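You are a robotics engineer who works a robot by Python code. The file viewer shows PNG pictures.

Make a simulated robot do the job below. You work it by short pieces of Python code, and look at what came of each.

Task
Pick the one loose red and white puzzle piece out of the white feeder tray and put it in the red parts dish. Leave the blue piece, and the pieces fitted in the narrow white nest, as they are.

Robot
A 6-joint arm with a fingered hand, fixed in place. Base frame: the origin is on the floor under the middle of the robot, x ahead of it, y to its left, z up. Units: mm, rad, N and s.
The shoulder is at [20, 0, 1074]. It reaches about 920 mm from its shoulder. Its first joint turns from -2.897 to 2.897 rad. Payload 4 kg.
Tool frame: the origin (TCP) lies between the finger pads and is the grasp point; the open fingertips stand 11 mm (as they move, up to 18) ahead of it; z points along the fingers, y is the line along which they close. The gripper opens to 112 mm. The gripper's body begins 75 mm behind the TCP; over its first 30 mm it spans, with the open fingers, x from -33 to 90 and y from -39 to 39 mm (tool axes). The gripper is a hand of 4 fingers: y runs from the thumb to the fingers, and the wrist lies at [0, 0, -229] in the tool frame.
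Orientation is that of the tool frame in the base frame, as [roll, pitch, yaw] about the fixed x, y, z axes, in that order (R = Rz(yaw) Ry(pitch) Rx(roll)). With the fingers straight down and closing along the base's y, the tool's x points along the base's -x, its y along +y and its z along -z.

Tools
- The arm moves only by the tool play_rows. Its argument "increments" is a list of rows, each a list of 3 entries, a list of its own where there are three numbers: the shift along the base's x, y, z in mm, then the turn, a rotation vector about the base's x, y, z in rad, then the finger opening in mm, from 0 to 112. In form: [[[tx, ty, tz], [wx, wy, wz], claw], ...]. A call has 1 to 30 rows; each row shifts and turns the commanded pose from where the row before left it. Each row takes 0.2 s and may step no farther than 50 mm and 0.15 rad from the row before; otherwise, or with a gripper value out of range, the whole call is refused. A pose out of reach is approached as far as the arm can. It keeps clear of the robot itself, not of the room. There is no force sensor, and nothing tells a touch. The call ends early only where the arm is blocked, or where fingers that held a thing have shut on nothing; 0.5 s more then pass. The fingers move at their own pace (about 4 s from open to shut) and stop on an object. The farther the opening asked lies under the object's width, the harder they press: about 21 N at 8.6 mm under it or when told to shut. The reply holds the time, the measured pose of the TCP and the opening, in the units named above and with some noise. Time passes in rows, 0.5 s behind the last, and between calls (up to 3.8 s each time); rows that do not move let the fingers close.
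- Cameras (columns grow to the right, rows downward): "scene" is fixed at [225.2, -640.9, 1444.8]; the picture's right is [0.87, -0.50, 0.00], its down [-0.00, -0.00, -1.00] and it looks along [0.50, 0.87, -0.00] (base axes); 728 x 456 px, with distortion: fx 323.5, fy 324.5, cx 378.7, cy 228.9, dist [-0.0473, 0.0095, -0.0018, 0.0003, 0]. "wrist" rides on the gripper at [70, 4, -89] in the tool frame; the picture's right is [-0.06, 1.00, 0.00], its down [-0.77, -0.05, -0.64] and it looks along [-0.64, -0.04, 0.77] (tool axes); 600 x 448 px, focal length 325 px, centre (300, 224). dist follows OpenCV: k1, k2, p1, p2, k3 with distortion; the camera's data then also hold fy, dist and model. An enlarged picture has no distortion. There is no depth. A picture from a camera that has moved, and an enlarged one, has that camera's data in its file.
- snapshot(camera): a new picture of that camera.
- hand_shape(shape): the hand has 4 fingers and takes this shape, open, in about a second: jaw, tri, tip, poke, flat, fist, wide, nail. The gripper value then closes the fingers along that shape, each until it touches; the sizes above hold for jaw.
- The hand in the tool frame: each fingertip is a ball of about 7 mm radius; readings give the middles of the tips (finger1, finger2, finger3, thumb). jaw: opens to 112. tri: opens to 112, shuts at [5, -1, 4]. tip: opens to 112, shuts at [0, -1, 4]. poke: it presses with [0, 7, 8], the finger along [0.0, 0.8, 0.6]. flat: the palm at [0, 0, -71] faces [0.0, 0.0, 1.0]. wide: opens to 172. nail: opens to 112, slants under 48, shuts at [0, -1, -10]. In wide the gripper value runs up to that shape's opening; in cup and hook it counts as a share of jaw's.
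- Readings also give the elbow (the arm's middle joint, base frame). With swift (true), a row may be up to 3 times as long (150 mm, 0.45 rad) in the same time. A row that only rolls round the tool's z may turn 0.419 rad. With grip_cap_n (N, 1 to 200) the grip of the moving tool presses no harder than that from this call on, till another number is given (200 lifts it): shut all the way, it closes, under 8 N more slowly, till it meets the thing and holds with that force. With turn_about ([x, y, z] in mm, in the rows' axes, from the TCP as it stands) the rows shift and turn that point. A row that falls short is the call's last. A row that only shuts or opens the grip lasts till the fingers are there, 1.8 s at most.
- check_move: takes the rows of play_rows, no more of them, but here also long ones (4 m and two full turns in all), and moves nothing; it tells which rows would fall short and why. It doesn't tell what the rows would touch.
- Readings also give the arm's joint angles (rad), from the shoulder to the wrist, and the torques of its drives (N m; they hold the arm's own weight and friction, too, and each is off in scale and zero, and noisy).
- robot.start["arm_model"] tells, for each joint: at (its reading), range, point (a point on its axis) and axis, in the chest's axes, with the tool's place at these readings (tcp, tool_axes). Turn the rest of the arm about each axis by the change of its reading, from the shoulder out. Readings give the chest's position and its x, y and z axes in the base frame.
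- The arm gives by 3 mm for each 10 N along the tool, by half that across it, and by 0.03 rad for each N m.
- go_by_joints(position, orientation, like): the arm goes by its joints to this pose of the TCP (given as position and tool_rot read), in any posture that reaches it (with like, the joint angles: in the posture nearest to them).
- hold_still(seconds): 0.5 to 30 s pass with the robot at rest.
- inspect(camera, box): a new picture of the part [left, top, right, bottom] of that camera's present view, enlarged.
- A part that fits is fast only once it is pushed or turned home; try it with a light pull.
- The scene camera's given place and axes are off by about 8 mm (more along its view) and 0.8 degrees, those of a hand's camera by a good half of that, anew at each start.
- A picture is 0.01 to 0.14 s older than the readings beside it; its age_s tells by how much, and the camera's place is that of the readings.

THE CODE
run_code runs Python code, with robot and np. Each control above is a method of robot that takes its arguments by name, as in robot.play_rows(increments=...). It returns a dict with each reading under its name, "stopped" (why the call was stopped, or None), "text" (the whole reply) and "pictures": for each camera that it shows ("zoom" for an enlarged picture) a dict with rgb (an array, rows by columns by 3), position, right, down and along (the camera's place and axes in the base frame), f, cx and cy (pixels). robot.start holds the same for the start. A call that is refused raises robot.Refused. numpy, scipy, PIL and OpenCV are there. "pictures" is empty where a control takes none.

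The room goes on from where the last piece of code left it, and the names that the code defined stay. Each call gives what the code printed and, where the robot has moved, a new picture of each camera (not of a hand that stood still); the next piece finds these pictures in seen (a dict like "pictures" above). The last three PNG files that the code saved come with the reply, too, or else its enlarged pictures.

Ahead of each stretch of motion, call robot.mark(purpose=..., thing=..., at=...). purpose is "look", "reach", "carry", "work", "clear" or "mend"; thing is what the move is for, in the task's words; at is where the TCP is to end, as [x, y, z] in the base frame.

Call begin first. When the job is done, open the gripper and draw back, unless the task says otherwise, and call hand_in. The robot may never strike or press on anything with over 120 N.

Request:
begin()

```text
The code runs in /workdir/runs/start0.
clock: 0.0
position: [455.1, -126.2, 1109.5]
tool_rot: [3.141, 0.0, 3.141]
opening: 111.9
shape: jaw
fingertips: [[19.1, 61.5, 4.4], [0.7, 61.9, 5.1], [-18.8, 62.8, 5.9], [-0.8, -64.5, 2.9]]
joint angles: [0.284, 0.337, 0.0, 1.66, 0.0, 1.145, -1.854]
joint torques: [-0.11, -15.28, -1.44, -5.36, -0.05, 0.06, 0.17]
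elbow: [175.4, -42.3, 1428.1]
chest position: [0.5, -0.1, 1074.4]
chest axes: [[1.0, 0.0, 0.0], [0.0, 1.0, 0.0], [0.0, 0.0, 1.0]]
at 0 s; pictures: scene, wrist
```

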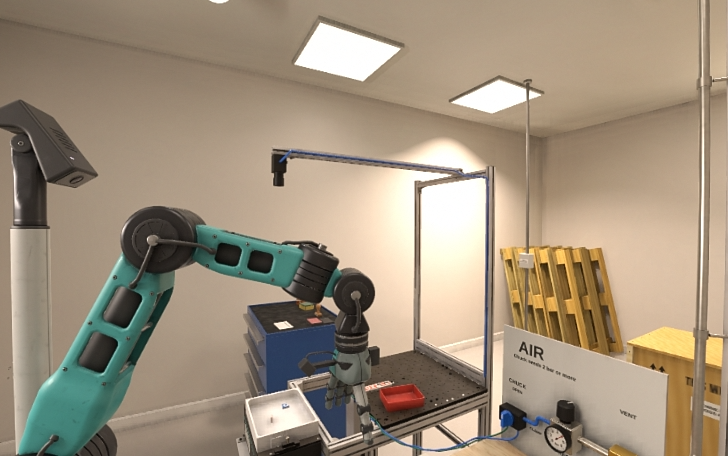

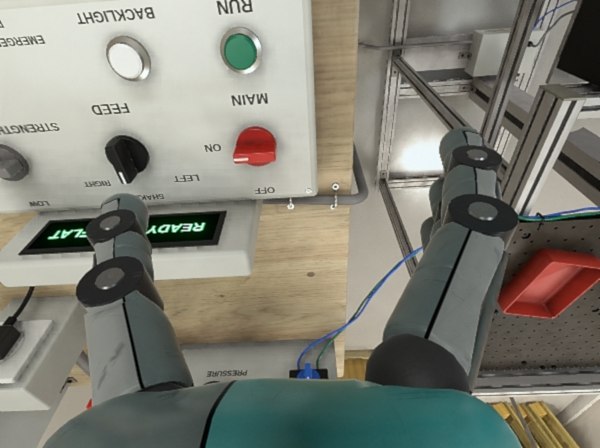

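```python
print(robot.start.keys())
print(robot.start['arm_model'])
for k,v in robot.start['pictures'].items():
    print(k,{a:b for a,b in v.items() if a!='rgb'})
r1=robot.inspect(camera='scene',box=[230,370,350,456])
r2=robot.inspect(camera='scene',box=[340,350,460,430])
r3=robot.inspect(camera='scene',box=[220,300,520,456])
for r in (r1,r2,r3):
    print({a:b for a,b in r['pictures']['zoom'].items() if a!='rgb'}, r['pictures']['zoom']['rgb'].shape)
```

```text
dict_keys(['stopped', 'text', 'clock', 'position', 'tool_rot', 'opening', 'shape', 'fingertips', 'joint angles', 'joint torques', 'elbow', 'chest position', 'chest axes', 'pictures', 'arm_model'])
{'at': [0.28362, 0.33632, 0.0, 1.65998, 0.0, 1.14529, -1.85441], 'range': [[-2.86234, 2.86234], [-1.46608, 2.05949], [0.0, 0.0], [0.03491, 2.56563], [-1.46608, 1.46608], [-2.00713, 2.00713], [-3.00197, 3.00197]], 'point': [[20.0, 0.0, -164.7], [20.0, 0.0, 0.0], [56.9, -10.8, 110.0], [176.9, -45.7, 354.4], [387.4, -107.1, 295.9], [455.3, -126.9, 263.9], [455.3, -126.9, 193.9]], 'axis': [[0.0, 0.0, -1.0], [0.2799, 0.96, 0.0], [0.0, 0.0, 0.0], [0.2799, 0.96, 0.0], [-0.3963, 0.1155, -0.9108], [0.2798, 0.9601, 0.0], [0.0, 0.0, -1.0]], 'slides': [False, False, False, False, False, False, False], 'tcp': [455.3, -126.9, 35.1], 'tool_axes': [[-1.0, 0.0, 0.0], [0.0, 1.0, 0.0], [0.0, 0.0, -1.0]]}
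scene {'position': array([ 225.2, -640.9, 1444.8]), 'right': array([ 0.868 , -0.4966,  0.    ]), 'down': array([-0.001 , -0.0017, -1.    ]), 'along': array([ 0.4966,  0.868 , -0.002 ]), 'f': 323.5, 'cx': 378.7, 'cy': 228.9, 'fy': 324.5, 'dist': array([-0.0473,  0.0095, -0.0018,  0.0003,  0.    ]), 'model': 'radial', 'age_s': 0.048}
wrist {'position': array([ 385.4, -121.9, 1198.3]), 'right': array([6.280e-02, 9.981e-01, 9.000e-04]), 'down': array([ 0.7646, -0.0488,  0.6426]), 'along': array([ 0.6414, -0.0397, -0.7662]), 'f': 324.6, 'cx': 300.0, 'cy': 224.0, 'age_s': 0.037}
{'position': array([ 225.2, -640.9, 1444.8]), 'right': array([ 0.868 , -0.4966,  0.    ]), 'down': array([-0.001 , -0.0017, -1.    ]), 'along': array([ 0.4966,  0.868 , -0.002 ]), 'f': 1590.5, 'cx': 813.6, 'cy': -699.9, 'age_s': 0.048} (453, 728, 3)
{'position': array([ 225.2, -640.9, 1444.8]), 'right': array([ 0.868 , -0.4966,  0.    ]), 'down': array([-0.001 , -0.0017, -1.    ]), 'along': array([ 0.4966,  0.868 , -0.002 ]), 'f': 1755.1, 'cx': 245.6, 'cy': -660.6, 'age_s': 0.048} (453, 728, 3)
{'position': array([ 225.2, -640.9, 1444.8]), 'right': array([ 0.868 , -0.4966,  0.    ]), 'down': array([-0.001 , -0.0017, -1.    ]), 'along': array([ 0.4966,  0.868 , -0.002 ]), 'f': 759.2, 'cx': 385.7, 'cy': -132.5, 'age_s': 0.048} (453, 728, 3)
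at 0 s; pictures: 002_zoom.png, 003_zoom.png, 004_zoom.png
```

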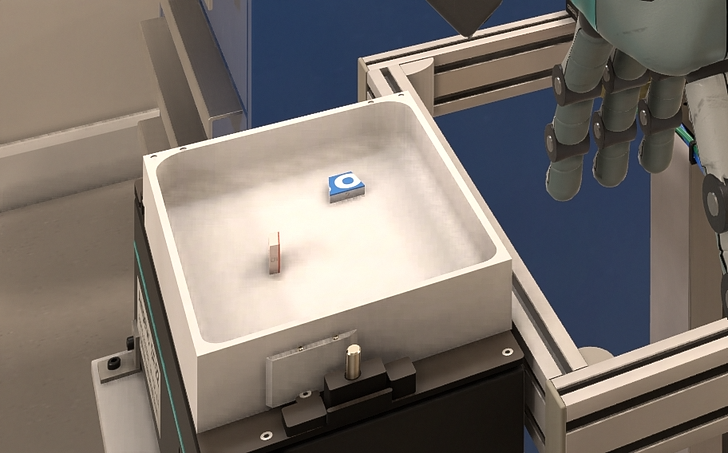

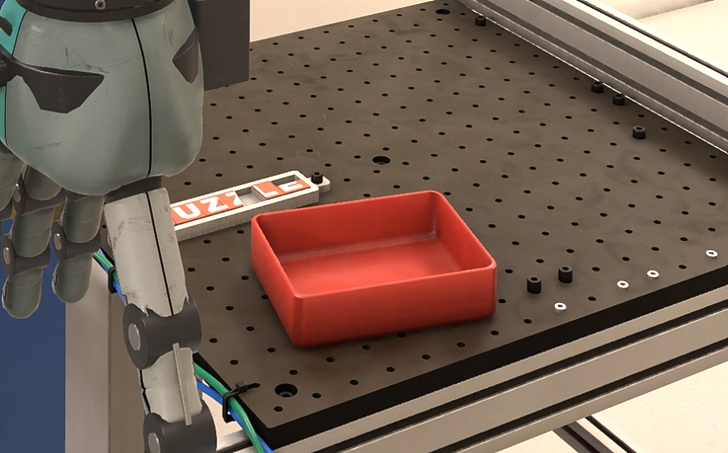

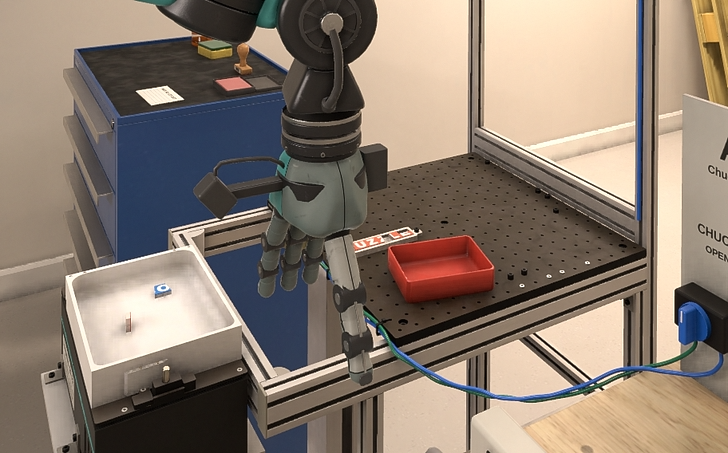

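```python
z1=robot.inspect(camera='scene',box=[258,398,298,428])
z2=robot.inspect(camera='wrist',box=[440,200,600,400])
z3=robot.inspect(camera='wrist',box=[0,0,330,300])
for r in (z1,z2,z3):
    print({a:b for a,b in r['pictures']['zoom'].items() if a!='rgb'}, r['pictures']['zoom']['rgb'].shape)
```

```text
{'position': array([ 225.2, -640.9, 1444.8]), 'right': array([ 0.868 , -0.4966,  0.    ]), 'down': array([-0.001 , -0.0017, -1.    ]), 'along': array([ 0.4966,  0.868 , -0.002 ]), 'f': 4555.6, 'cx': 1814.6, 'cy': -2419.1, 'age_s': 0.048} (453, 728, 3)
{'position': array([ 385.4, -121.9, 1198.3]), 'right': array([6.280e-02, 9.981e-01, 9.000e-04]), 'down': array([ 0.7646, -0.0488,  0.6426]), 'along': array([ 0.6414, -0.0397, -0.7662]), 'f': 727.1, 'cx': -72.0, 'cy': 53.8, 'age_s': 0.037} (448, 600, 3)
{'position': array([ 385.4, -121.9, 1198.3]), 'right': array([6.280e-02, 9.981e-01, 9.000e-04]), 'down': array([ 0.7646, -0.0488,  0.6426]), 'along': array([ 0.6414, -0.0397, -0.7662]), 'f': 484.7, 'cx': 448.0, 'cy': 334.5, 'age_s': 0.037} (448, 600, 3)
at 0 s; pictures: 005_zoom.png, 006_zoom.png, 007_zoom.png
```

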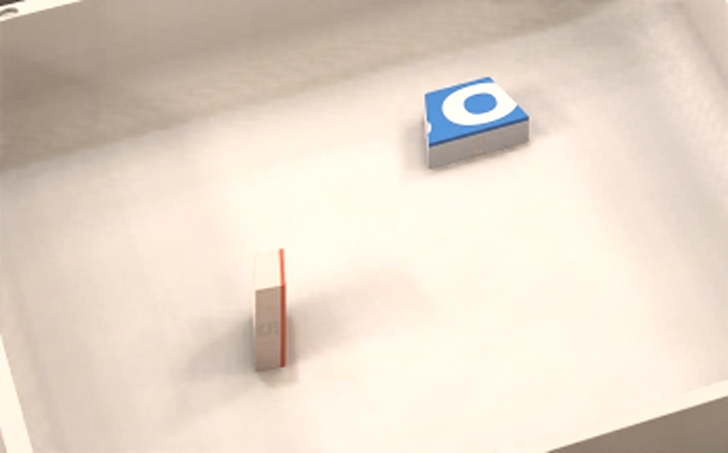

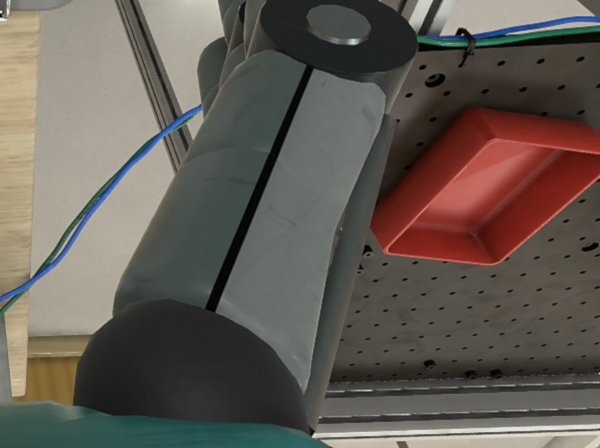

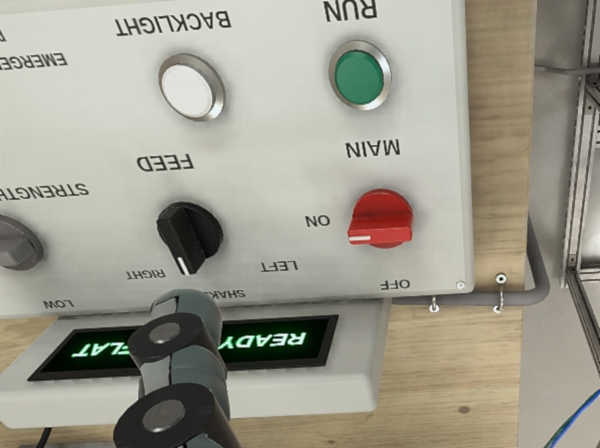

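```python
import cv2
def ray(p,u,v):
    if 'dist' in p:
        K=np.array([[p['f'],0,p['cx']],[0,p['fy'],p['cy']],[0,0,1]])
        x,y=cv2.undistortPoints(np.array([[[u,v]]],float),K,np.array(p['dist']))[0,0]
    else:
        x=(u-p['cx'])/p['f']; y=(v-p['cy'])/p['f']
    d=x*np.array(p['right'])+y*np.array(p['down'])+np.array(p['along'])
    return np.array(p['position'],float),d/np.linalg.norm(d)
def tri(*rs):
    A=np.zeros((3,3));b=np.zeros(3)
    for o,d in rs:
        M=np.eye(3)-np.outer(d,d);A+=M;b+=M@o
    x=np.linalg.solve(A,b)
    return x.round(1),[round(float(np.linalg.norm(np.cross(x-o,d))),1) for o,d in rs]
def atz(r,z):
    o,d=r; return (o+d*(z-o[2])/d[2]).round(1)
def proj(p,X):
    d=np.array(X)-p['position']; z=d@p['along']
    return np.array([p['cx']+p['f']*(d@p['right'])/z,p['cy']+p['f']*(d@p['down'])/z])
S1=r1['pictures']['zoom'];S2=r2['pictures']['zoom'];S3=r3['pictures']['zoom'];SZ=z1['pictures']['zoom'];W=z2['pictures']['zoom']
for a,b in [((297,298),(473,109)),((496,266),(385,254)),((437,191),(497,265)),((286,390),(435,80)),((381,160),(590,247))]:
    print(tri(ray(S2,*a),ray(W,*b)))
for z in (800,850,875,900,925,950):
    print(z,[atz(ray(S1,*a),z) for a in [(197,355),(512,260),(411,91),(143,156)]], atz(ray(SZ,270,368),z), atz(ray(SZ,478,150),z))
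```

```text
(array([722.3, 187.7, 898. ]), [16.9, 16.9])
(array([872.1, 191.6, 884.1]), [6.3, 6.3])
(array([899. , 287.5, 880.6]), [7.3, 7.3])
(array([714.7, 177.2, 864.9]), [6.7, 6.7])
(array([924.9, 390.3, 851.7]), [8.3, 8.3])
800 [array([379.7, 385.9, 800. ]), array([578.1, 382.6, 800. ]), array([582.2, 641.4, 800. ]), array([380.5, 644.2, 800. ])] [437.1 446.7 800. ] [500.2 513.  800. ]
850 [array([367.7, 306.3, 850. ]), array([550.7, 303.2, 850. ]), array([554.5, 541.9, 850. ]), array([368.5, 544.5, 850. ])] [420.6 362.4 850. ] [478.9 423.5 850. ]
875 [array([361.8, 266.5, 875. ]), array([537.1, 263.5, 875. ]), array([540.6, 492.2, 875. ]), array([362.4, 494.7, 875. ])] [412.4 320.2 875. ] [468.2 378.7 875. ]
900 [array([355.8, 226.7, 900. ]), array([523.4, 223.9, 900. ]), array([526.8, 442.5, 900. ]), array([356.4, 444.9, 900. ])] [404.2 278.1 900. ] [457.6 334.  900. ]
925 [array([349.8, 186.9, 925. ]), array([509.7, 184.2, 925. ]), array([513. , 392.8, 925. ]), array([350.4, 395. , 925. ])] [396.  235.9 925. ] [446.9 289.3 925. ]
950 [array([343.8, 147.1, 950. ]), array([496. , 144.5, 950. ]), array([499.1, 343.1, 950. ]), array([344.4, 345.2, 950. ])] [387.8 193.7 950. ] [436.2 244.5 950. ]
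at 0 s; pictures: none, as the robot has not moved
```

```python
from scipy.spatial.transform import Rotation as Rot
cmd=np.array([455.3,-126.9,1109.5]); cyaw=0.0; cop=112.0
def rows_to(p,yaw,op,n):
    s=np.linspace(0,1,n+1); s=0.5*s+0.5*(3*s**2-2*s**3)
    ds=np.diff(s); d=np.array(p,float)-cmd
    return [[(d*k).tolist(),[0,0,float((yaw-cyaw)*k)],float(cop+(op-cop)*s[i+1])] for i,k in enumerate(ds)]
def go(p,yaw,op,n,**kw):
    global cmd,cyaw,cop
    rows=rows_to(p,yaw,op,n)
    r=robot.play_rows(increments=rows,**kw)
    cmd=np.array(p,float);cyaw=yaw;cop=op
    print(r['text']); return r
P1=[405,240,1030]
print(robot.check_move(increments=rows_to(P1,1.38,40,16))['text'])
robot.mark(purpose='reach',thing='loose red and white puzzle piece',at=P1)
print(robot.hand_shape(shape='tip')['text'])
m1=go(P1,1.38,40,16)
```

```text
every row is in reach
fingertips at the last pose, as now bent (base frame): [[340.0, 233.0, 1025.0], [344.0, 252.0, 1025.0], [348.0, 270.0, 1025.0], [468.0, 228.0, 1027.0]]
clock: 0.9
position: [455.1, -126.2, 1109.5]
tool_rot: [3.141, 0.0, 3.141]
opening: 111.9
shape: tip
fingertips: [[18.6, 84.5, -8.0], [0.7, 61.9, 5.1], [-19.1, 84.3, -7.8], [-0.8, -64.5, 2.9]]
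joint angles: [0.284, 0.337, 0.0, 1.66, 0.0, 1.145, -1.854]
joint torques: [-0.03, -15.2, -1.46, -5.42, -0.04, 0.09, 0.17]
elbow: [175.4, -42.3, 1428.1]
chest position: [0.5, -0.1, 1074.4]
chest axes: [[1.0, 0.0, 0.0], [0.0, 1.0, 0.0], [0.0, 0.0, 1.0]]
clock: 4.6
position: [406.4, 240.2, 1029.9]
tool_rot: [-3.14, -0.003, -1.759]
opening: 37.7
shape: tip
fingertips: [[19.1, 85.6, -9.8], [0.4, 24.5, 5.0], [-18.2, 84.5, -9.4], [-0.2, -27.4, 3.4]]
joint angles: [-0.56, 0.422, 0.0, 1.805, 0.005, 0.915, -2.396]
joint torques: [0.3, -16.61, -1.56, -4.62, -0.1, 0.01, 0.19]
elbow: [185.7, 104.2, 1414.3]
joints allow a turn about the tool's z of: [5.411, -0.524]
chest position: [0.5, -0.1, 1074.4]
chest axes: [[1.0, 0.0, 0.0], [0.0, 1.0, 0.0], [0.0, 0.0, 1.0]]
at 5 s; pictures: scene, wrist
```

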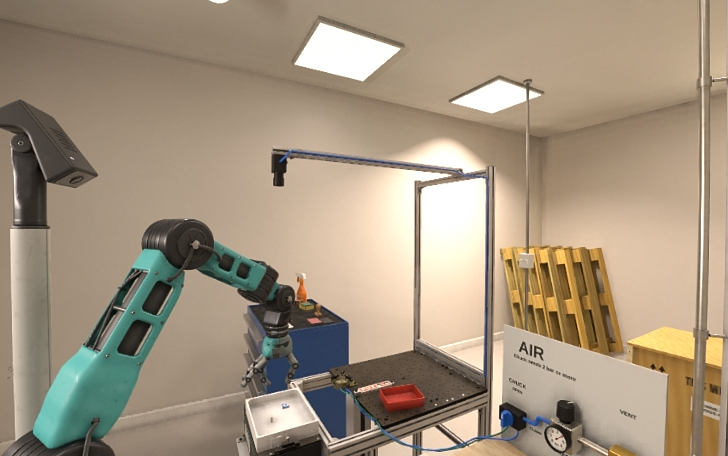

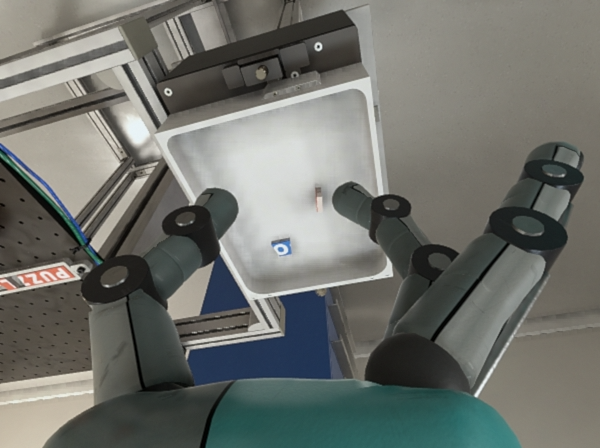

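```python
W1=seen['wrist']
a1=robot.inspect(camera='wrist',box=[255,175,375,265])
a2=robot.inspect(camera='wrist',box=[110,55,450,310])
a3=robot.inspect(camera='scene',box=[225,320,345,456])
for r in (a1,a2,a3):
    print({a:b for a,b in r['pictures']['zoom'].items() if a!='rgb'}, r['pictures']['zoom']['rgb'].shape)
```

```text
{'position': array([ 387. ,  173.5, 1118.4]), 'right': array([-0.968 ,  0.2506, -0.0013]), 'down': array([0.1919, 0.7443, 0.6398]), 'along': array([ 0.1613,  0.6191, -0.7686]), 'f': 1615.7, 'cx': 225.3, 'cy': 243.9, 'age_s': 0.027} (448, 600, 3)
{'position': array([ 387. ,  173.5, 1118.4]), 'right': array([-0.968 ,  0.2506, -0.0013]), 'down': array([0.1919, 0.7443, 0.6398]), 'along': array([ 0.1613,  0.6191, -0.7686]), 'f': 570.2, 'cx': 335.1, 'cy': 296.9, 'age_s': 0.027} (448, 600, 3)
{'position': array([ 225.2, -640.9, 1444.8]), 'right': array([ 0.868 , -0.4966,  0.    ]), 'down': array([-0.001 , -0.0017, -1.    ]), 'along': array([ 0.4966,  0.868 , -0.002 ]), 'f': 1022.7, 'cx': 669.0, 'cy': -288.8, 'age_s': 0.038} (453, 728, 3)
at 5 s; pictures: 012_zoom.png, 013_zoom.png, 014_zoom.png
```

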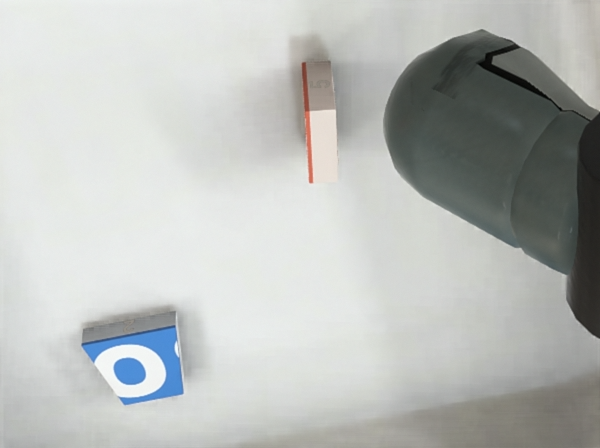

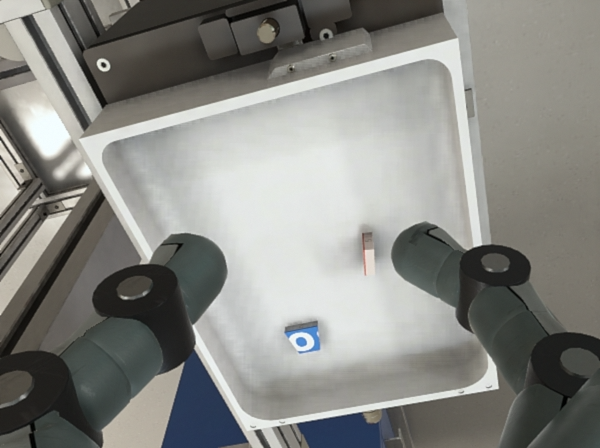

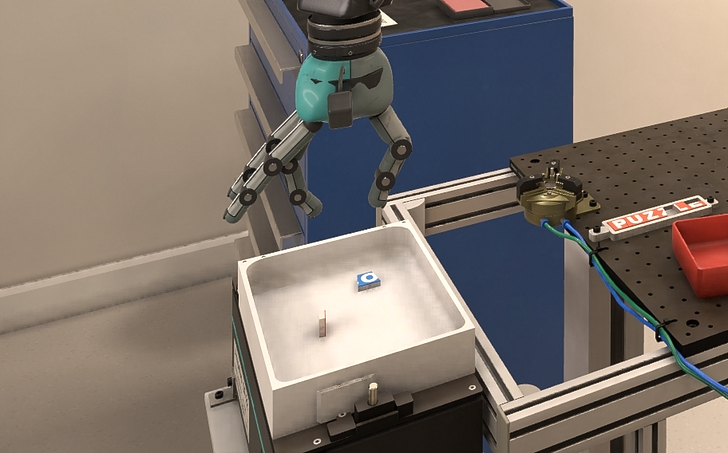

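```python
A1=a1['pictures']['zoom'];A2=a2['pictures']['zoom'];A3=a3['pictures']['zoom']
print('tray')
for a,b in [((197,355),(458,38)),((512,260),(80,139)),((411,91),(243,431)),((143,156),(498,388)),((353,349),(266,33)),((507,352),(104,65)),((306,395),(326,34))]:
    print(tri(ray(S1,*a),ray(A2,*b)))
print('red')
for a,b in [((256,370),(330,61)),((285,366),(302,63)),((256,290),(336,109)),((286,286),(305,111)),((254,253),(338,182)),((283,249),(309,184))]:
    print(tri(ray(SZ,*a),ray(A1,*b)))
print('blue')
for a,b in [((428,145),(177,325)),((529,119),(82,345)),((491,77),(124,405)),((425,94),(184,394)),((429,168),(176,311)),((529,141),(83,330))]:
    print(tri(ray(SZ,*a),ray(A1,*b)))
def tips(r):
    R=Rot.from_euler('xyz',r['tool_rot']).as_matrix()
    return np.array(r['position'])+np.array(r['fingertips'])@R.T
for t in tips(m1): print(t.round(1),proj(A3,t).round(1),proj(A2,t).round(1))
```

```text
tray
(array([358.2, 246.3, 887.9]), [0.5, 0.5])
(array([528.3, 249.8, 881.2]), [4.7, 4.7])
(array([525.7, 453.2, 891.9]), [4.9, 4.9])
(array([357.6, 439.7, 901. ]), [2.2, 2.2])
(array([433. , 229. , 875.4]), [2.7, 2.7])
(array([519.3, 231.5, 842. ]), [4.1, 4.1])
(array([411.4, 241.5, 850.8]), [2.2, 2.2])
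red
(array([411.8, 339.6, 864.2]), [1.6, 1.6])
(array([417.3, 339.2, 863.5]), [1.8, 1.8])
(array([411.4, 338.4, 881.6]), [1.7, 1.7])
(array([417.2, 338. , 880.8]), [1.9, 1.9])
(array([414.6, 356.5, 879.1]), [1.6, 1.6])
(array([420.3, 356.2, 878.4]), [1.8, 1.8])
blue
(array([456.8, 389.8, 872.9]), [3.1, 3.1])
(array([479.4, 393.6, 869.7]), [3.7, 3.7])
(array([474.9, 410.1, 872.7]), [3.7, 3.7])
(array([460.3, 408.1, 874.4]), [3.1, 3.1])
(array([457.4, 391.1, 867. ]), [3.0, 3.0])
(array([479.6, 393.9, 864.7]), [3.7, 3.7])
[ 318.7  237.5 1039.6] [220.6 221. ] [861.  195.3]
[ 382.3  244.4 1024.9] [302.9 216.1] [446.5 257.2]
[ 326.8  273.9 1039.1] [226.1 200. ] [755.2 359.5]
[ 433.4  235.3 1026.5] [368.1 203.9] [191.6 277.7]
at 5 s; pictures: none, as the robot has not moved
```

```python
b1=robot.inspect(camera='scene',box=[232,345,312,395])
b2=robot.inspect(camera='wrist',box=[165,140,425,290])
b3=robot.inspect(camera='wrist',box=[0,150,160,380])
print(b1['text'])
B1,B2,B3=[b['pictures']['zoom'] for b in (b1,b2,b3)]
for t in tips(m1): print(t.round(1),proj(B1,t).round(1),proj(B2,t).round(1))
for p in (B1,B2,B3): print({a:b for a,b in p.items() if a!='rgb'})
```

```text
8.57 times; it has an f, cx and cy of its own
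[ 318.7  237.5 1039.6] [ 80.3 379.9] [1002.3  111.4]
[ 382.3  244.4 1024.9] [303.5 366.6] [457.8 192.7]
[ 326.8  273.9 1039.1] [ 95.1 323. ] [863.4 327.1]
[ 433.4  235.3 1026.5] [480.3 333.5] [123.  219.6]
{'position': array([ 225.2, -640.9, 1444.8]), 'right': array([ 0.868 , -0.4966,  0.    ]), 'down': array([-0.001 , -0.0017, -1.    ]), 'along': array([ 0.4966,  0.868 , -0.002 ]), 'f': 2773.3, 'cx': 1296.3, 'cy': -1002.5, 'age_s': 0.038}
{'position': array([ 387. ,  173.5, 1118.4]), 'right': array([-0.968 ,  0.2506, -0.0013]), 'down': array([0.1919, 0.7443, 0.6398]), 'along': array([ 0.1613,  0.6191, -0.7686]), 'f': 749.0, 'cx': 311.5, 'cy': 244.8, 'age_s': 0.027}
{'position': array([ 387. ,  173.5, 1118.4]), 'right': array([-0.968 ,  0.2506, -0.0013]), 'down': array([0.1919, 0.7443, 0.6398]), 'along': array([ 0.1613,  0.6191, -0.7686]), 'f': 632.2, 'cx': 584.3, 'cy': 144.1, 'age_s': 0.027}
at 5 s; pictures: 015_zoom.png, 016_zoom.png, 017_zoom.png
```

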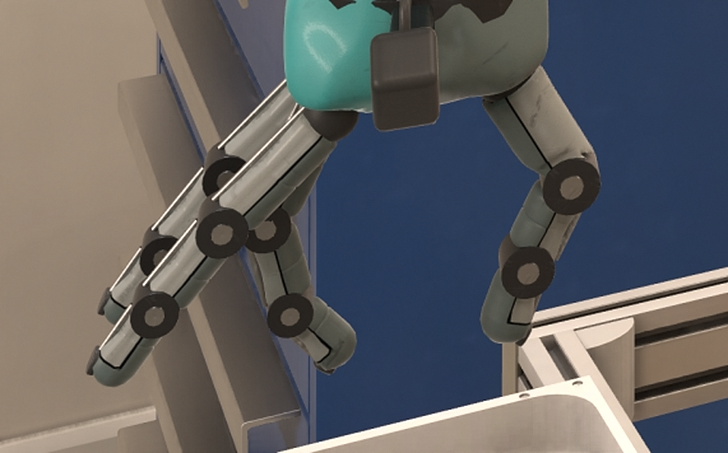

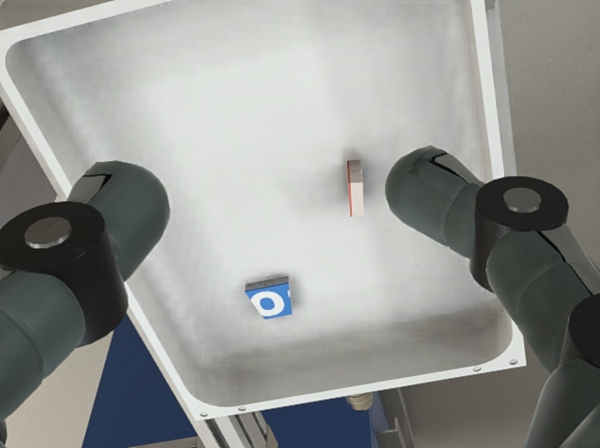

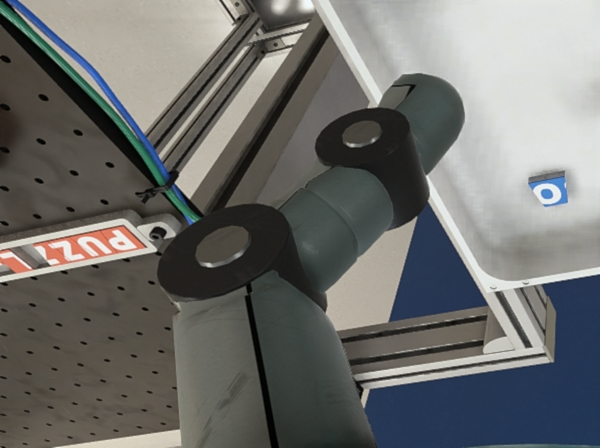

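```python
from scipy.optimize import least_squares
def corr(p,e):
    Rm=np.array([p['right'],p['down'],p['along']]).T
    R2=Rm@Rot.from_rotvec(e[3:]).as_matrix()
    q=dict(p); q['position']=p['position']+Rm@e[:3]; q['right'],q['down'],q['along']=R2.T
    return q
pts={}
def add(n,*obs): pts.setdefault(n,[]).extend(obs)
for n,(a,b) in zip(['t0','t1','t2','t3','pin','s1','s2'],[((197,355),(458,38)),((512,260),(80,139)),((411,91),(243,431)),((143,156),(498,388)),((353,349),(266,33)),((507,352),(104,65)),((306,395),(326,34))]): add(n,('s',S1,a),('w',A2,b))
for i,(a,b) in enumerate([((256,370),(330,61)),((285,366),(302,63)),((256,290),(336,109)),((286,286),(305,111)),((254,253),(338,182)),((283,249),(309,184))]): add('r%d'%i,('s',SZ,a),('w',A1,b))
for i,(a,b) in enumerate([((428,145),(177,325)),((529,119),(82,345)),((491,77),(124,405)),((425,94),(184,394)),((429,168),(176,311)),((529,141),(83,330))]): add('b%d'%i,('s',SZ,a),('w',A1,b))
add('h1',('s',S2,(286,390)),('w',W,(435,80)))
add('h2',('s',S2,(381,160)),('w',W,(590,247)))
add('d1',('s',S2,(494,266)),('w',W,(385,253)))
add('d2',('s',S2,(437,192)),('w',W,(497,264)))
add('ns',('s',A3,(596,229)),('w',B3,(157,235)))
T=tips(m1)
known=[('s',B1,(110,366),T[0]),('s',B1,(333,349),T[1]),('s',B1,(122,308),T[2]),('s',B1,(505,320),T[3]),('w',B2,(431,192),T[1]),('w',B2,(118,211),T[3])]
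levels=[['t0','t1','t2','t3'],['r0','r1','b4','b5'],['b0','b1','b2','b3'],['h1','h2'],['d1','d2']]
def solve():
    names=list(pts)
    X0=np.array([tri(*[ray(p,*uv) for c,p,uv in pts[n]])[0] for n in names])
    def res(x):
        E={'s':x[:6],'w':x[6:12]}; X=dict(zip(names,x[12:].reshape(-1,3)))
        r=list(x[:6]/[6,6,12,.012,.012,.012])+list(x[6:12]/[3,3,7,.007,.007,.007])
        for n in names:
            for c,p,uv in pts[n]: r+=list((proj(corr(p,E[c]),X[n])-uv)/p['f']/(0.0008 if c=='s' else 0.003))
        for c,p,uv,t in known: r+=list((proj(corr(p,E[c]),t)-uv)/p['f']/(0.0012 if c=='s' else 0.007))
        for L in levels:
            z=np.array([X[n][2] for n in L]); r+=list((z-z.mean())/0.4)
        return np.array(r)
    s=least_squares(res,np.r_[np.zeros(12),X0.ravel()],x_scale='jac',loss='soft_l1')
    print('cost',s.cost,s.x[:12].round(3))
    return s.x[:6],s.x[6:12],dict(zip(names,s.x[12:].reshape(-1,3)))
Es,Ew,X=solve()
for n in X: print(n,X[n].round(1))
Rm=Rot.from_euler('xyz',m1['tool_rot']).as_matrix(); P=np.array(m1['position'])
def intool(uv,x):
    o,d=ray(corr(B1,Es),*uv); o=Rm.T@(o-P); d=Rm.T@d
    return (o+d*(x-o[0])/d[0]).round(1)
print([intool(uv,x) for uv,x in [((154,316),27),((222,233),27),((290,316),8),((266,229),8),((528,272),9),((571,187),9)]])
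```

```text
cost 6.445642020192334 [-6.2080e+00 -4.3900e-01  1.7480e+00 -4.0000e-03 -4.0000e-03 -4.0000e-03
  2.2660e+00  1.1850e+00 -1.0049e+01 -4.0000e-03  4.0000e-03  2.0000e-03]
t0 [351.5 247.3 883.7]
t1 [522.6 247.3 883.5]
t2 [525.2 467.8 883.6]
t3 [351.  468.  883.6]
pin [427.8 228.2 873.6]
s1 [514.3 229.6 842.8]
s2 [405.9 241.5 848. ]
r0 [407.3 349.  854.8]
r1 [412.9 347.9 854.8]
r2 [407.1 348.5 872.1]
r3 [413.  347.9 871.5]
r4 [410.6 369.2 868.1]
r5 [416.5 368.6 867.5]
b0 [455.2 406.1 860.3]
b1 [477.7 406.1 860.2]
b2 [474.2 427.5 860.3]
b3 [459.4 427.6 860.3]
b4 [455.6 406.6 854.8]
b5 [477.9 406.7 854.8]
h1 [717.4 190.4 860.4]
h2 [913.4 387.9 860.4]
d1 [864.5 195.1 888.7]
d2 [887.4 285.4 888.6]
ns [710.  386.5 864.1]
[array([ 27. ,  73. , -25.3]), array([ 27. ,  54.5, -46.9]), array([  8. ,  36.1, -11. ]), array([  8. ,  42.9, -38.3]), array([  9. , -33.2, -14.6]), array([  9. , -46.1, -39.2])]
at 5 s; pictures: none, as the robot has not moved
```

```python
P2=[411.5,357.5,912]
robot.mark(purpose='reach',thing='loose red and white puzzle piece',at=P2)
m2=go(P2,1.403,32,8)
c1=robot.inspect(camera='wrist',box=[200,100,400,250])
c2=robot.inspect(camera='scene',box=[240,382,310,430])
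C1,C2=[b['pictures']['zoom'] for b in (c1,c2)]
for n in ['r0','r1','r2','r3','r4','r5','b0','b1','b2','b3']: print(n,proj(corr(C1,Ew),X[n]).round(1))
for t in tips(m2): print(t.round(1),proj(corr(C2,Es),t).round(1),proj(corr(C1,Ew),t).round(1))
```

```text
clock: 6.7
position: [412.0, 357.8, 913.0]
tool_rot: [-3.138, 0.001, -1.746]
opening: 32.5
shape: tip
fingertips: [[19.2, 85.0, -8.4], [0.0, 23.0, 5.2], [-19.2, 84.2, -9.1], [0.1, -23.9, 2.6]]
joint angles: [-0.742, 0.754, 0.0, 1.618, 0.002, 0.766, -2.229]
joint torques: [0.16, -20.47, -1.58, -4.6, -0.12, 0.16, 0.18]
elbow: [237.2, 196.9, 1333.8]
joints allow a turn about the tool's z of: [5.236, -0.698]
chest position: [0.5, -0.1, 1074.4]
chest axes: [[1.0, 0.0, 0.0], [0.0, 1.0, 0.0], [0.0, 0.0, 1.0]]
r0 [290.7  67.5]
r1 [256.5  68.4]
r2 [290.7 110.5]
r3 [252.  113.6]
r4 [299.9 215.5]
r5 [265.6 218.1]
b0 [132.3 390.2]
b1 [ 31.1 409.2]
b2 [ 84.8 474.8]
b3 [147.9 464.1]
[324.9 353.7 921.1] [ 56.9 243. ] [1065.2  190.3]
[389.4 361.8 907.7] [262.5 217.4] [445.7 295. ]
[332.4 391.4 921.8] [ 68.4 178.5] [929.2 455.2]
[435.5 353.5 910.5] [408.8 184.3] [ 85.1 325.5]
at 7 s; pictures: scene, wrist, 019_zoom.png, 020_zoom.png
```

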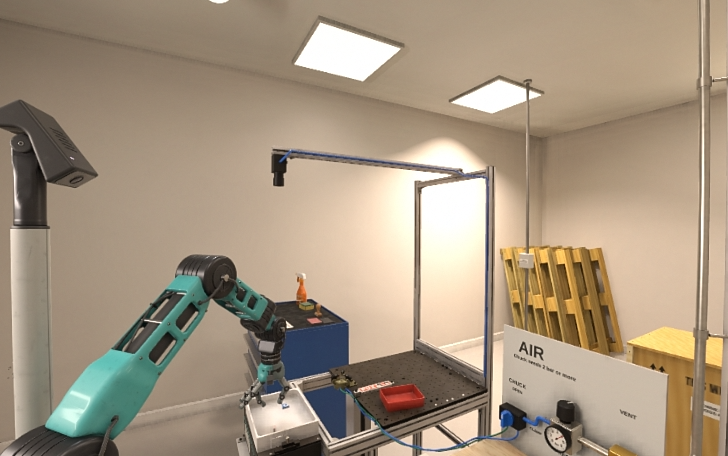

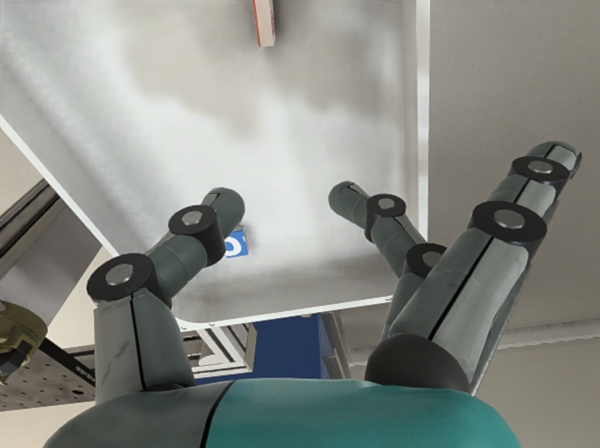

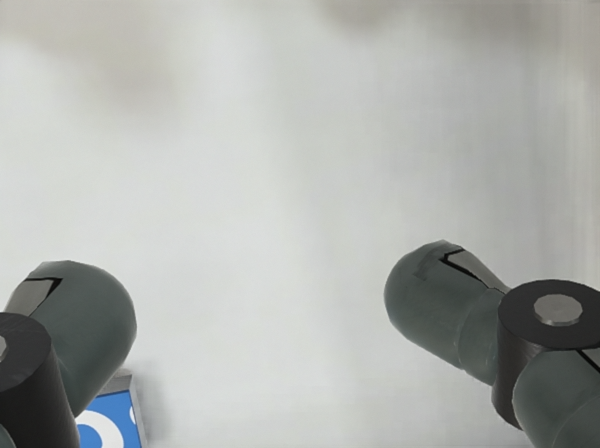

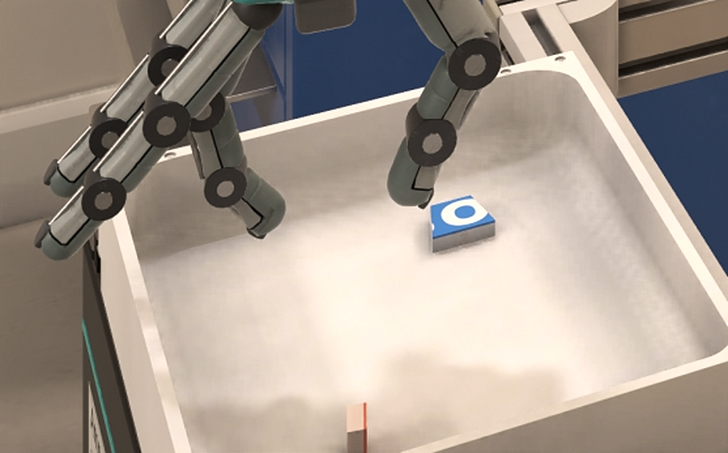

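```python
for n in ['b0','b1','b2','b3','r2']: print(n,proj(corr(C2,Es),X[n]).round(1))
d1=robot.inspect(camera='wrist',box=[215,0,315,75])
d2=robot.inspect(camera='scene',box=[258,412,298,442])
d3=robot.inspect(camera='scene',box=[230,370,350,456])
D1,D2,D3=[b['pictures']['zoom'] for b in (d1,d2,d3)]
print(d3['text'])
```

```text
b0 [432.1 238.4]
b1 [495.  221.4]
b2 [471.3 195.6]
b3 [430.4 206.3]
r2 [324.7 328.6]
4.92 times; it has an f, cx and cy of its own
at 7 s; pictures: 022_zoom.png, 023_zoom.png, 024_zoom.png
```

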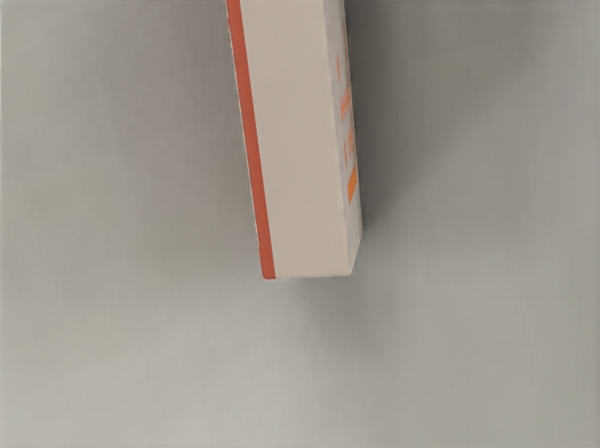

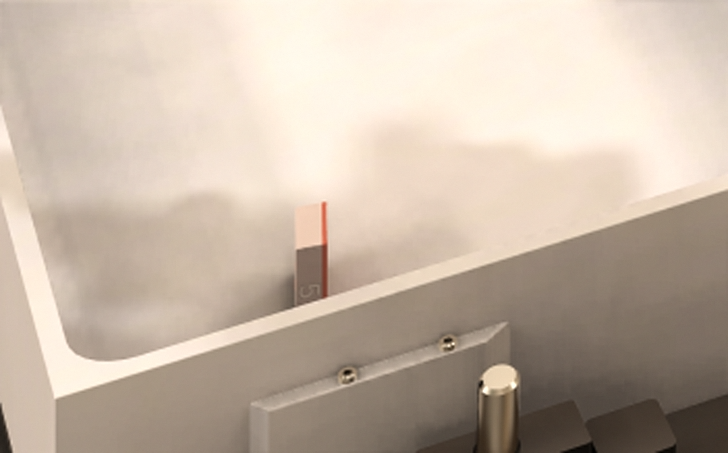

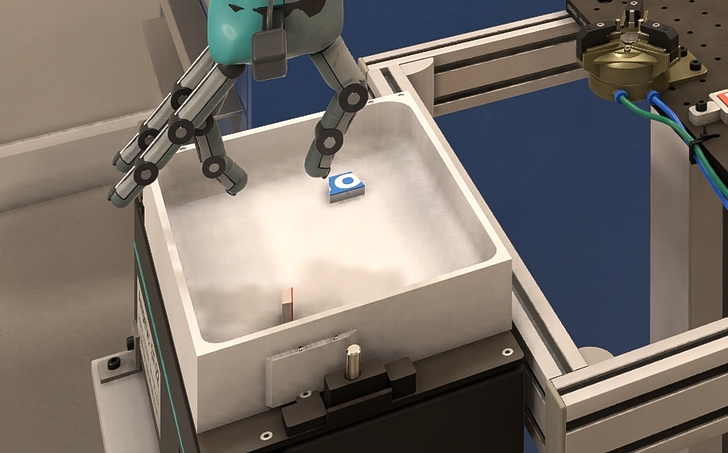

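```python
W2=seen['wrist']
add('n4',('s',D2,(294,207)),('w',D1,(350,275)))
add('n5',('s',D2,(326,202)),('w',D1,(263,279)))
add('b0',('w',C1,(130,390))); add('b4',('w',C1,(133,374)))
add('b3',('w',W2,(248,255)))
T2=tips(m2)
known+= [('s',C2,(57,241),T2[0]),('s',C2,(264,214),T2[1]),('s',C2,(66,178),T2[2]),('s',C2,(409,185),T2[3]),('w',C1,(442,298),T2[1]),('w',C1,(74,322),T2[3])]
Es,Ew,X=solve()
for n in X: print(n,X[n].round(1))
D2c=corr(D2,Es)
q=[atz(ray(D2c,*uv),X[n][2]) for uv,n in [((296,249),'r2'),((327,244),'r3'),((294,207),'r4'),((326,202),'r5')]]
print(q,np.mean(q,0))
D1c=corr(D1,Ew)
zf=X['n5'][2]
for a,b in [((263,279),(226,0)),((350,275),(324,0))]:
    pa=atz(ray(D1c,*a),zf); pb=atz(ray(D1c,*b),zf+3.2); print(pa,pb,np.degrees(np.arctan2(*(pa-pb)[[1,0]])))
print(proj(corr(C2,Es),X['n4']),proj(corr(C2,Es),X['n5']))
```

```text
cost 8.453038202439322 [-7.592e+00 -1.110e+00  2.525e+00 -5.000e-03 -3.000e-03 -4.000e-03
  2.954e+00  1.204e+00 -9.168e+00 -3.000e-03  2.000e-03  3.000e-03]
t0 [351.5 247.7 883.3]
t1 [522.4 247.5 883.1]
t2 [525.2 467.5 883.2]
t3 [351.3 468.  883.2]
pin [427.7 228.5 873.1]
s1 [514.1 229.9 842.3]
s2 [405.8 241.8 847.6]
r0 [407.3 349.3 854.3]
r1 [412.9 348.1 854.3]
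r2 [407.1 348.7 871.6]
r3 [413.  348.1 871. ]
r4 [410.7 369.4 867.6]
r5 [416.6 368.8 867. ]
b0 [455.3 406.2 859.8]
b1 [477.7 406.1 859.8]
b2 [474.3 427.4 859.8]
b3 [459.5 427.3 859.8]
b4 [455.6 406.6 854.3]
b5 [477.9 406.7 854.3]
h1 [715.7 187.8 861.7]
h2 [910.7 383.4 861.7]
d1 [862.5 192.5 889.5]
d2 [885.3 282.2 889.5]
ns [710.1 386.4 863.3]
n4 [407.1 312.2 865.7]
n5 [412.8 311.  865.5]
[array([402.5, 288.7, 871.6]), array([408.4, 288.2, 871. ]), array([406.2, 309.1, 867.6]), array([412.3, 308.5, 867. ])] [407.35  298.625 869.3  ]
[412.8 311.  865.5] [409.7 295.6 868.7] 78.61853725164009
[407.2 312.2 865.5] [404.  297.  868.7] 78.11134196037206
[346.74467918 406.3809284 ] [365.953903   403.31987131]
at 7 s; pictures: none, as the robot has not moved
```

```python
def path(ps,yaws,ops,**kw):
    global cmd,cyaw,cop
    rows=[];p0=cmd.copy();y0=cyaw
    for p,y,o in zip(ps,yaws,ops):
        rows.append([(np.array(p)-p0).tolist(),[0,0,float(y-y0)],float(o)]);p0=np.array(p,float);y0=y
    if kw.pop('check',False): return robot.check_move(increments=rows)['text'],max(np.linalg.norm(r[0]) for r in rows),max(abs(r[1][2]) for r in rows)
    r=robot.play_rows(increments=rows,**kw)
    cmd=p0;cyaw=y0;cop=ops[-1]
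    print(r['text']);return r
def bez(ctrl,n):
    from math import comb
    s=np.linspace(0,1,n+1)[1:]; s=0.5*s+0.5*(3*s**2-2*s**3); k=len(ctrl)-1
    return [sum(comb(k,i)*t**i*(1-t)**(k-i)*np.array(c,float) for i,c in enumerate(ctrl)) for t in s],s
P3=[407.0,300.3,869]
robot.mark(purpose='reach',thing='loose red and white puzzle piece',at=P3)
ps,s=bez([cmd,[407,300.3,908],P3],8)
m3=path(ps,[cyaw]*8,[32]*8)
e1=robot.inspect(camera='wrist',box=[190,130,390,280])
e2=robot.inspect(camera='scene',box=[238,400,302,444])
E1,E2=[b['pictures']['zoom'] for b in (e1,e2)]
for t in tips(m3): print(t.round(1),proj(corr(E2,Es),t).round(1),proj(corr(E1,Ew),t).round(1))
for t in q+[X['n4'],X['n5']]: print(t.round(1),proj(corr(E1,Ew),t).round(1))
```

```text
clock: 8.9
position: [409.1, 299.7, 869.6]
tool_rot: [-3.138, 0.001, -1.746]
opening: 32.5
shape: tip
fingertips: [[19.2, 85.0, -8.4], [0.0, 23.0, 5.2], [-19.2, 84.2, -9.1], [0.1, -23.9, 2.6]]
joint angles: [-0.658, 0.759, 0.0, 1.808, 0.002, 0.571, -2.311]
joint torques: [-0.46, -19.85, -1.63, -3.66, 0.05, 0.14, 0.18]
elbow: [253.3, 180.4, 1331.2]
joints allow a turn about the tool's z of: [5.236, -0.698]
chest position: [0.5, -0.1, 1074.4]
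chest axes: [[1.0, 0.0, 0.0], [0.0, 1.0, 0.0], [0.0, 0.0, 1.0]]
[322.  295.6 877.7] [ 96.  343.2] [1097.2  105. ]
[386.5 303.7 864.3] [330.  302.4] [474.2 210. ]
[329.5 333.3 878.4] [108.4 259. ] [960.8 370.8]
[432.6 295.4 867.1] [496.3 260.3] [112.1 241. ]
[402.5 288.7 871.6] [326.  172.1]
[408.4 288.2 871. ] [276.2 175.7]
[406.2 309.1 867.6] [335.8 284.8]
[412.3 308.5 867. ] [290.6 286.8]
[407.1 312.2 865.7] [334.9 293.3]
[412.8 311.  865.5] [292. 294.]
at 9 s; pictures: scene, wrist, 026_zoom.png, 027_zoom.png
```

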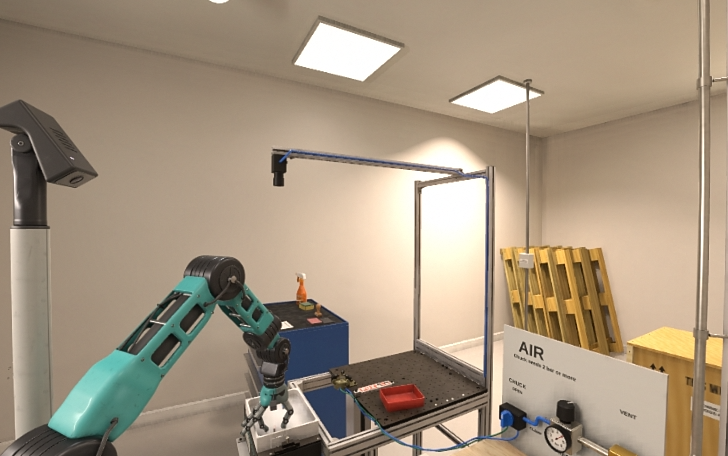

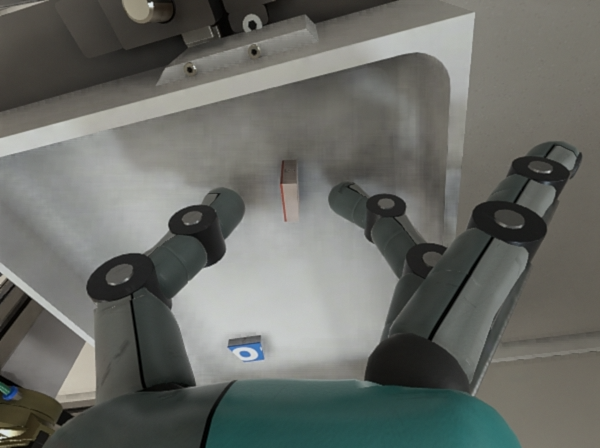

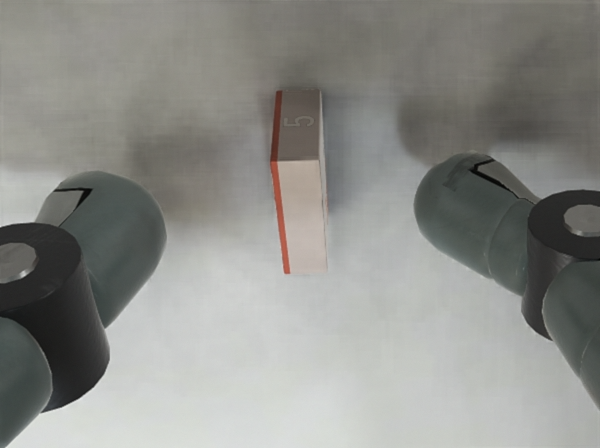

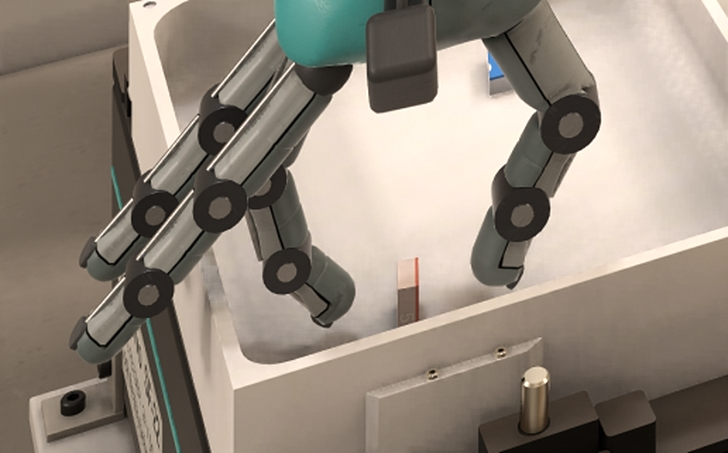

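```python
add('n4',('w',E1,(328,273)));add('n5',('w',E1,(284,275)))
add('n2',('s',D2,(296,249)),('w',E1,(319,159)));add('n3',('s',D2,(327,244)),('w',E1,(270,161)))
W3=seen['wrist']
add('t0',('w',W3,(475,13)))
add('k1',('s',D2,(347,376)),('w',W3,(254,52)));add('k2',('s',D2,(448,343)),('w',W3,(192,70)))
T3=tips(m3)
known+= [('s',E2,(95,340),T3[0]),('s',E2,(330,299),T3[1]),('s',E2,(497,261),T3[3])]
Es,Ew,X=solve()
R3=Rot.from_euler('xyz',m3['tool_rot']).as_matrix(); P=np.array(m3['position'])
for n in ['n2','n3','n4','n5','r0','t0']: print(n,X[n].round(1),(R3.T@(X[n]-P)).round(1))
for uv,n in [((321,90),'n2'),((275,91),'n3')]:
    o,d=ray(corr(E1,Ew),*uv); print((o+d*(X[n][1]-o[1])/d[1]).round(1), atz((o,d),X['r0'][2]))
for uv in [(297,298),(496,266),(437,191),(251,217)]: print([atz(ray(corr(S2,Es),*uv),z) for z in (885,890,895)])
print(X['d1'],X['d2'],X['h1'],X['h2'],X['ns'])
```

```text
cost 17.53395627537551 [-5.7600e+00 -2.4950e+00 -4.7620e+00 -4.0000e-03 -2.0000e-03 -3.0000e-03
  3.5490e+00  2.3980e+00 -1.2806e+01  1.0000e-03 -1.0000e-03  3.0000e-03]
n2 [402.6 287.1 871.6] [13.5  4.2 -2. ]
n3 [408.4 286.1 871.3] [13.5 -1.7 -1.8]
n4 [407.1 310.9 864.5] [-10.7   3.9   5.1]
n5 [413.1 309.7 864.5] [-10.5  -2.2   5.2]
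r0 [407.4 348.9 853.9] [-48.1  10.3  15.7]
t0 [350.8 245.6 883.6] [ 63.4  47.9 -14.2]
[402.5 287.1 854.9] [402.7 287.7 853.9]
[408.6 286.1 854.3] [408.7 286.3 853.9]
[array([748.2, 224.6, 885. ]), array([743.5, 216.9, 890. ]), array([738.8, 209.2, 895. ])]
[array([870.5, 195.7, 885. ]), array([864.7, 188.3, 890. ]), array([858.9, 180.8, 895. ])]
[array([893.8, 287.9, 885. ]), array([887.8, 279.6, 890. ]), array([881.8, 271.3, 895. ])]
[array([771.2, 318.3, 885. ]), array([766.3, 309.7, 890. ]), array([761.3, 301.2, 895. ])]
[872.17019654 199.36007614 882.83794306] [895.60945543 290.84628238 882.77859755] [723.53044778 196.05986165 853.65286321] [922.69167349 395.319185   853.66702919] [711.55432433 384.24125523 864.06255925]
at 9 s; pictures: none, as the robot has not moved
```

```python
P4=cmd+[-2.0,-3.2,-2.7]
robot.mark(purpose='reach',thing='loose red and white puzzle piece',at=P4.tolist())
m4=path([(cmd+P4)/2,P4,P4,P4],[cyaw]*4,[26,20,0,0],grip_cap_n=8)
f1=robot.inspect(camera='wrist',box=[190,130,390,280])
f2=robot.inspect(camera='scene',box=[238,400,302,444])
```

```text
clock: 11.5
position: [405.3, 298.1, 865.5]
tool_rot: [-3.138, 0.001, -1.746]
opening: 3.2
shape: tip
fingertips: [[19.3, 79.1, -3.7], [-0.3, 6.2, 4.2], [-19.6, 77.3, -2.9], [0.0, -9.9, 2.7]]
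joint angles: [-0.658, 0.759, 0.0, 1.824, 0.002, 0.555, -2.313]
joint torques: [-0.04, -20.14, -1.46, -3.62, -0.01, 0.1, 0.15]
elbow: [253.3, 180.4, 1331.2]
joints allow a turn about the tool's z of: [5.236, -0.698]
chest position: [0.5, -0.1, 1074.4]
chest axes: [[1.0, 0.0, 0.0], [0.0, 1.0, 0.0], [0.0, 0.0, 1.0]]
at 12 s; pictures: scene, wrist, 030_zoom.png, 031_zoom.png
```

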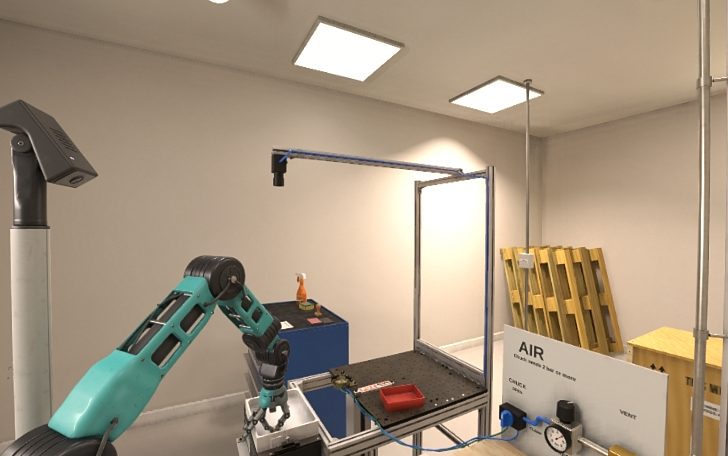

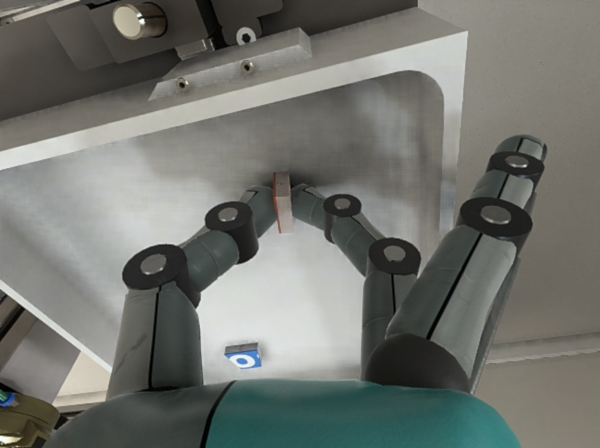

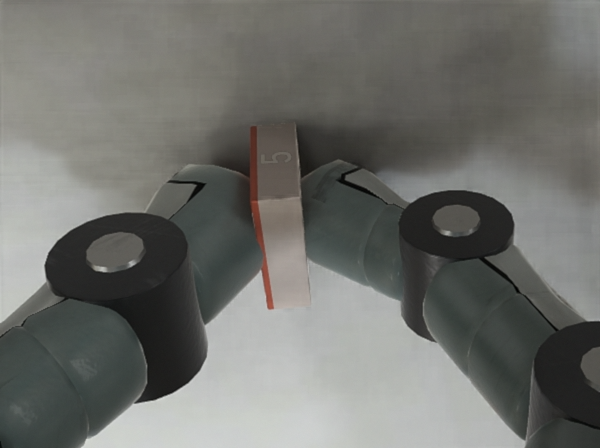

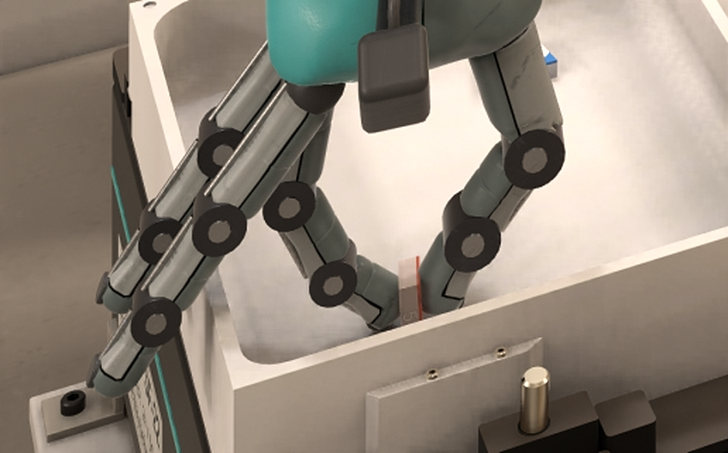

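```python
F1,F2=[b['pictures']['zoom'] for b in (f1,f2)]
R4=Rot.from_euler('xyz',m4['tool_rot']).as_matrix(); P=np.array(m4['position'])
def intool(uv,x):
    o,d=ray(corr(F2,Es),*uv); o=R4.T@(o-P); d=R4.T@d
    return (o+d*(x-o[0])/d[0]).round(1)
print([intool(uv,x) for uv,x in [((156,323),27),((218,231),27),((332,285),8),((288,207),8),((472,245),9),((534,160),9),((318,95),24),((494,35),5)]])
am=robot.start['arm_model']
def FK(qj):
    Rr=np.eye(3);t=np.zeros(3)
    for a,p,d in zip(am['axis'],am['point'],np.array(qj)-am['at']):
        Ri=Rot.from_rotvec(np.array(a)*d).as_matrix();p=np.array(p)
        t=t+Rr@(p-Ri@p);Rr=Rr@Ri
    return Rr@np.array(am['tcp'])+t+[0,0,1074.4],Rr@np.array(am['tool_axes']).T
print(FK(m4['joint angles'])[0])
for q4 in (0.035,0.2,0.3,0.4,0.5,0.6,0.7,0.8):
    p,Rr=FK([0,1,0,q4,0,0,0]); print(q4,np.linalg.norm(p-229*Rr[:,2]-[20,0,1074.4]).round(1))
g1=robot.inspect(camera='scene',box=[368,376,436,418])
g2=robot.inspect(camera='scene',box=[320,360,440,435])
G1,G2=[b['pictures']['zoom'] for b in (g1,g2)]
```

```text
[array([ 27. ,  65.6, -20. ]), array([ 27. ,  49.3, -42.7]), array([ 8. , 18.8, -9.3]), array([  8. ,  30.9, -34.7]), array([  9. , -20.4, -13.4]), array([  9. , -38.1, -35.1]), array([ 24. ,  22.5, -74.6]), array([  5. , -27. , -72.7])]
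[405.38016973 297.16730506 865.86848538]
0.035 691.0
0.2 693.8
0.3 693.3
0.4 691.1
0.5 687.1
0.6 681.5
0.7 674.2
0.8 665.2
at 12 s; pictures: 033_zoom.png, 034_zoom.png
```

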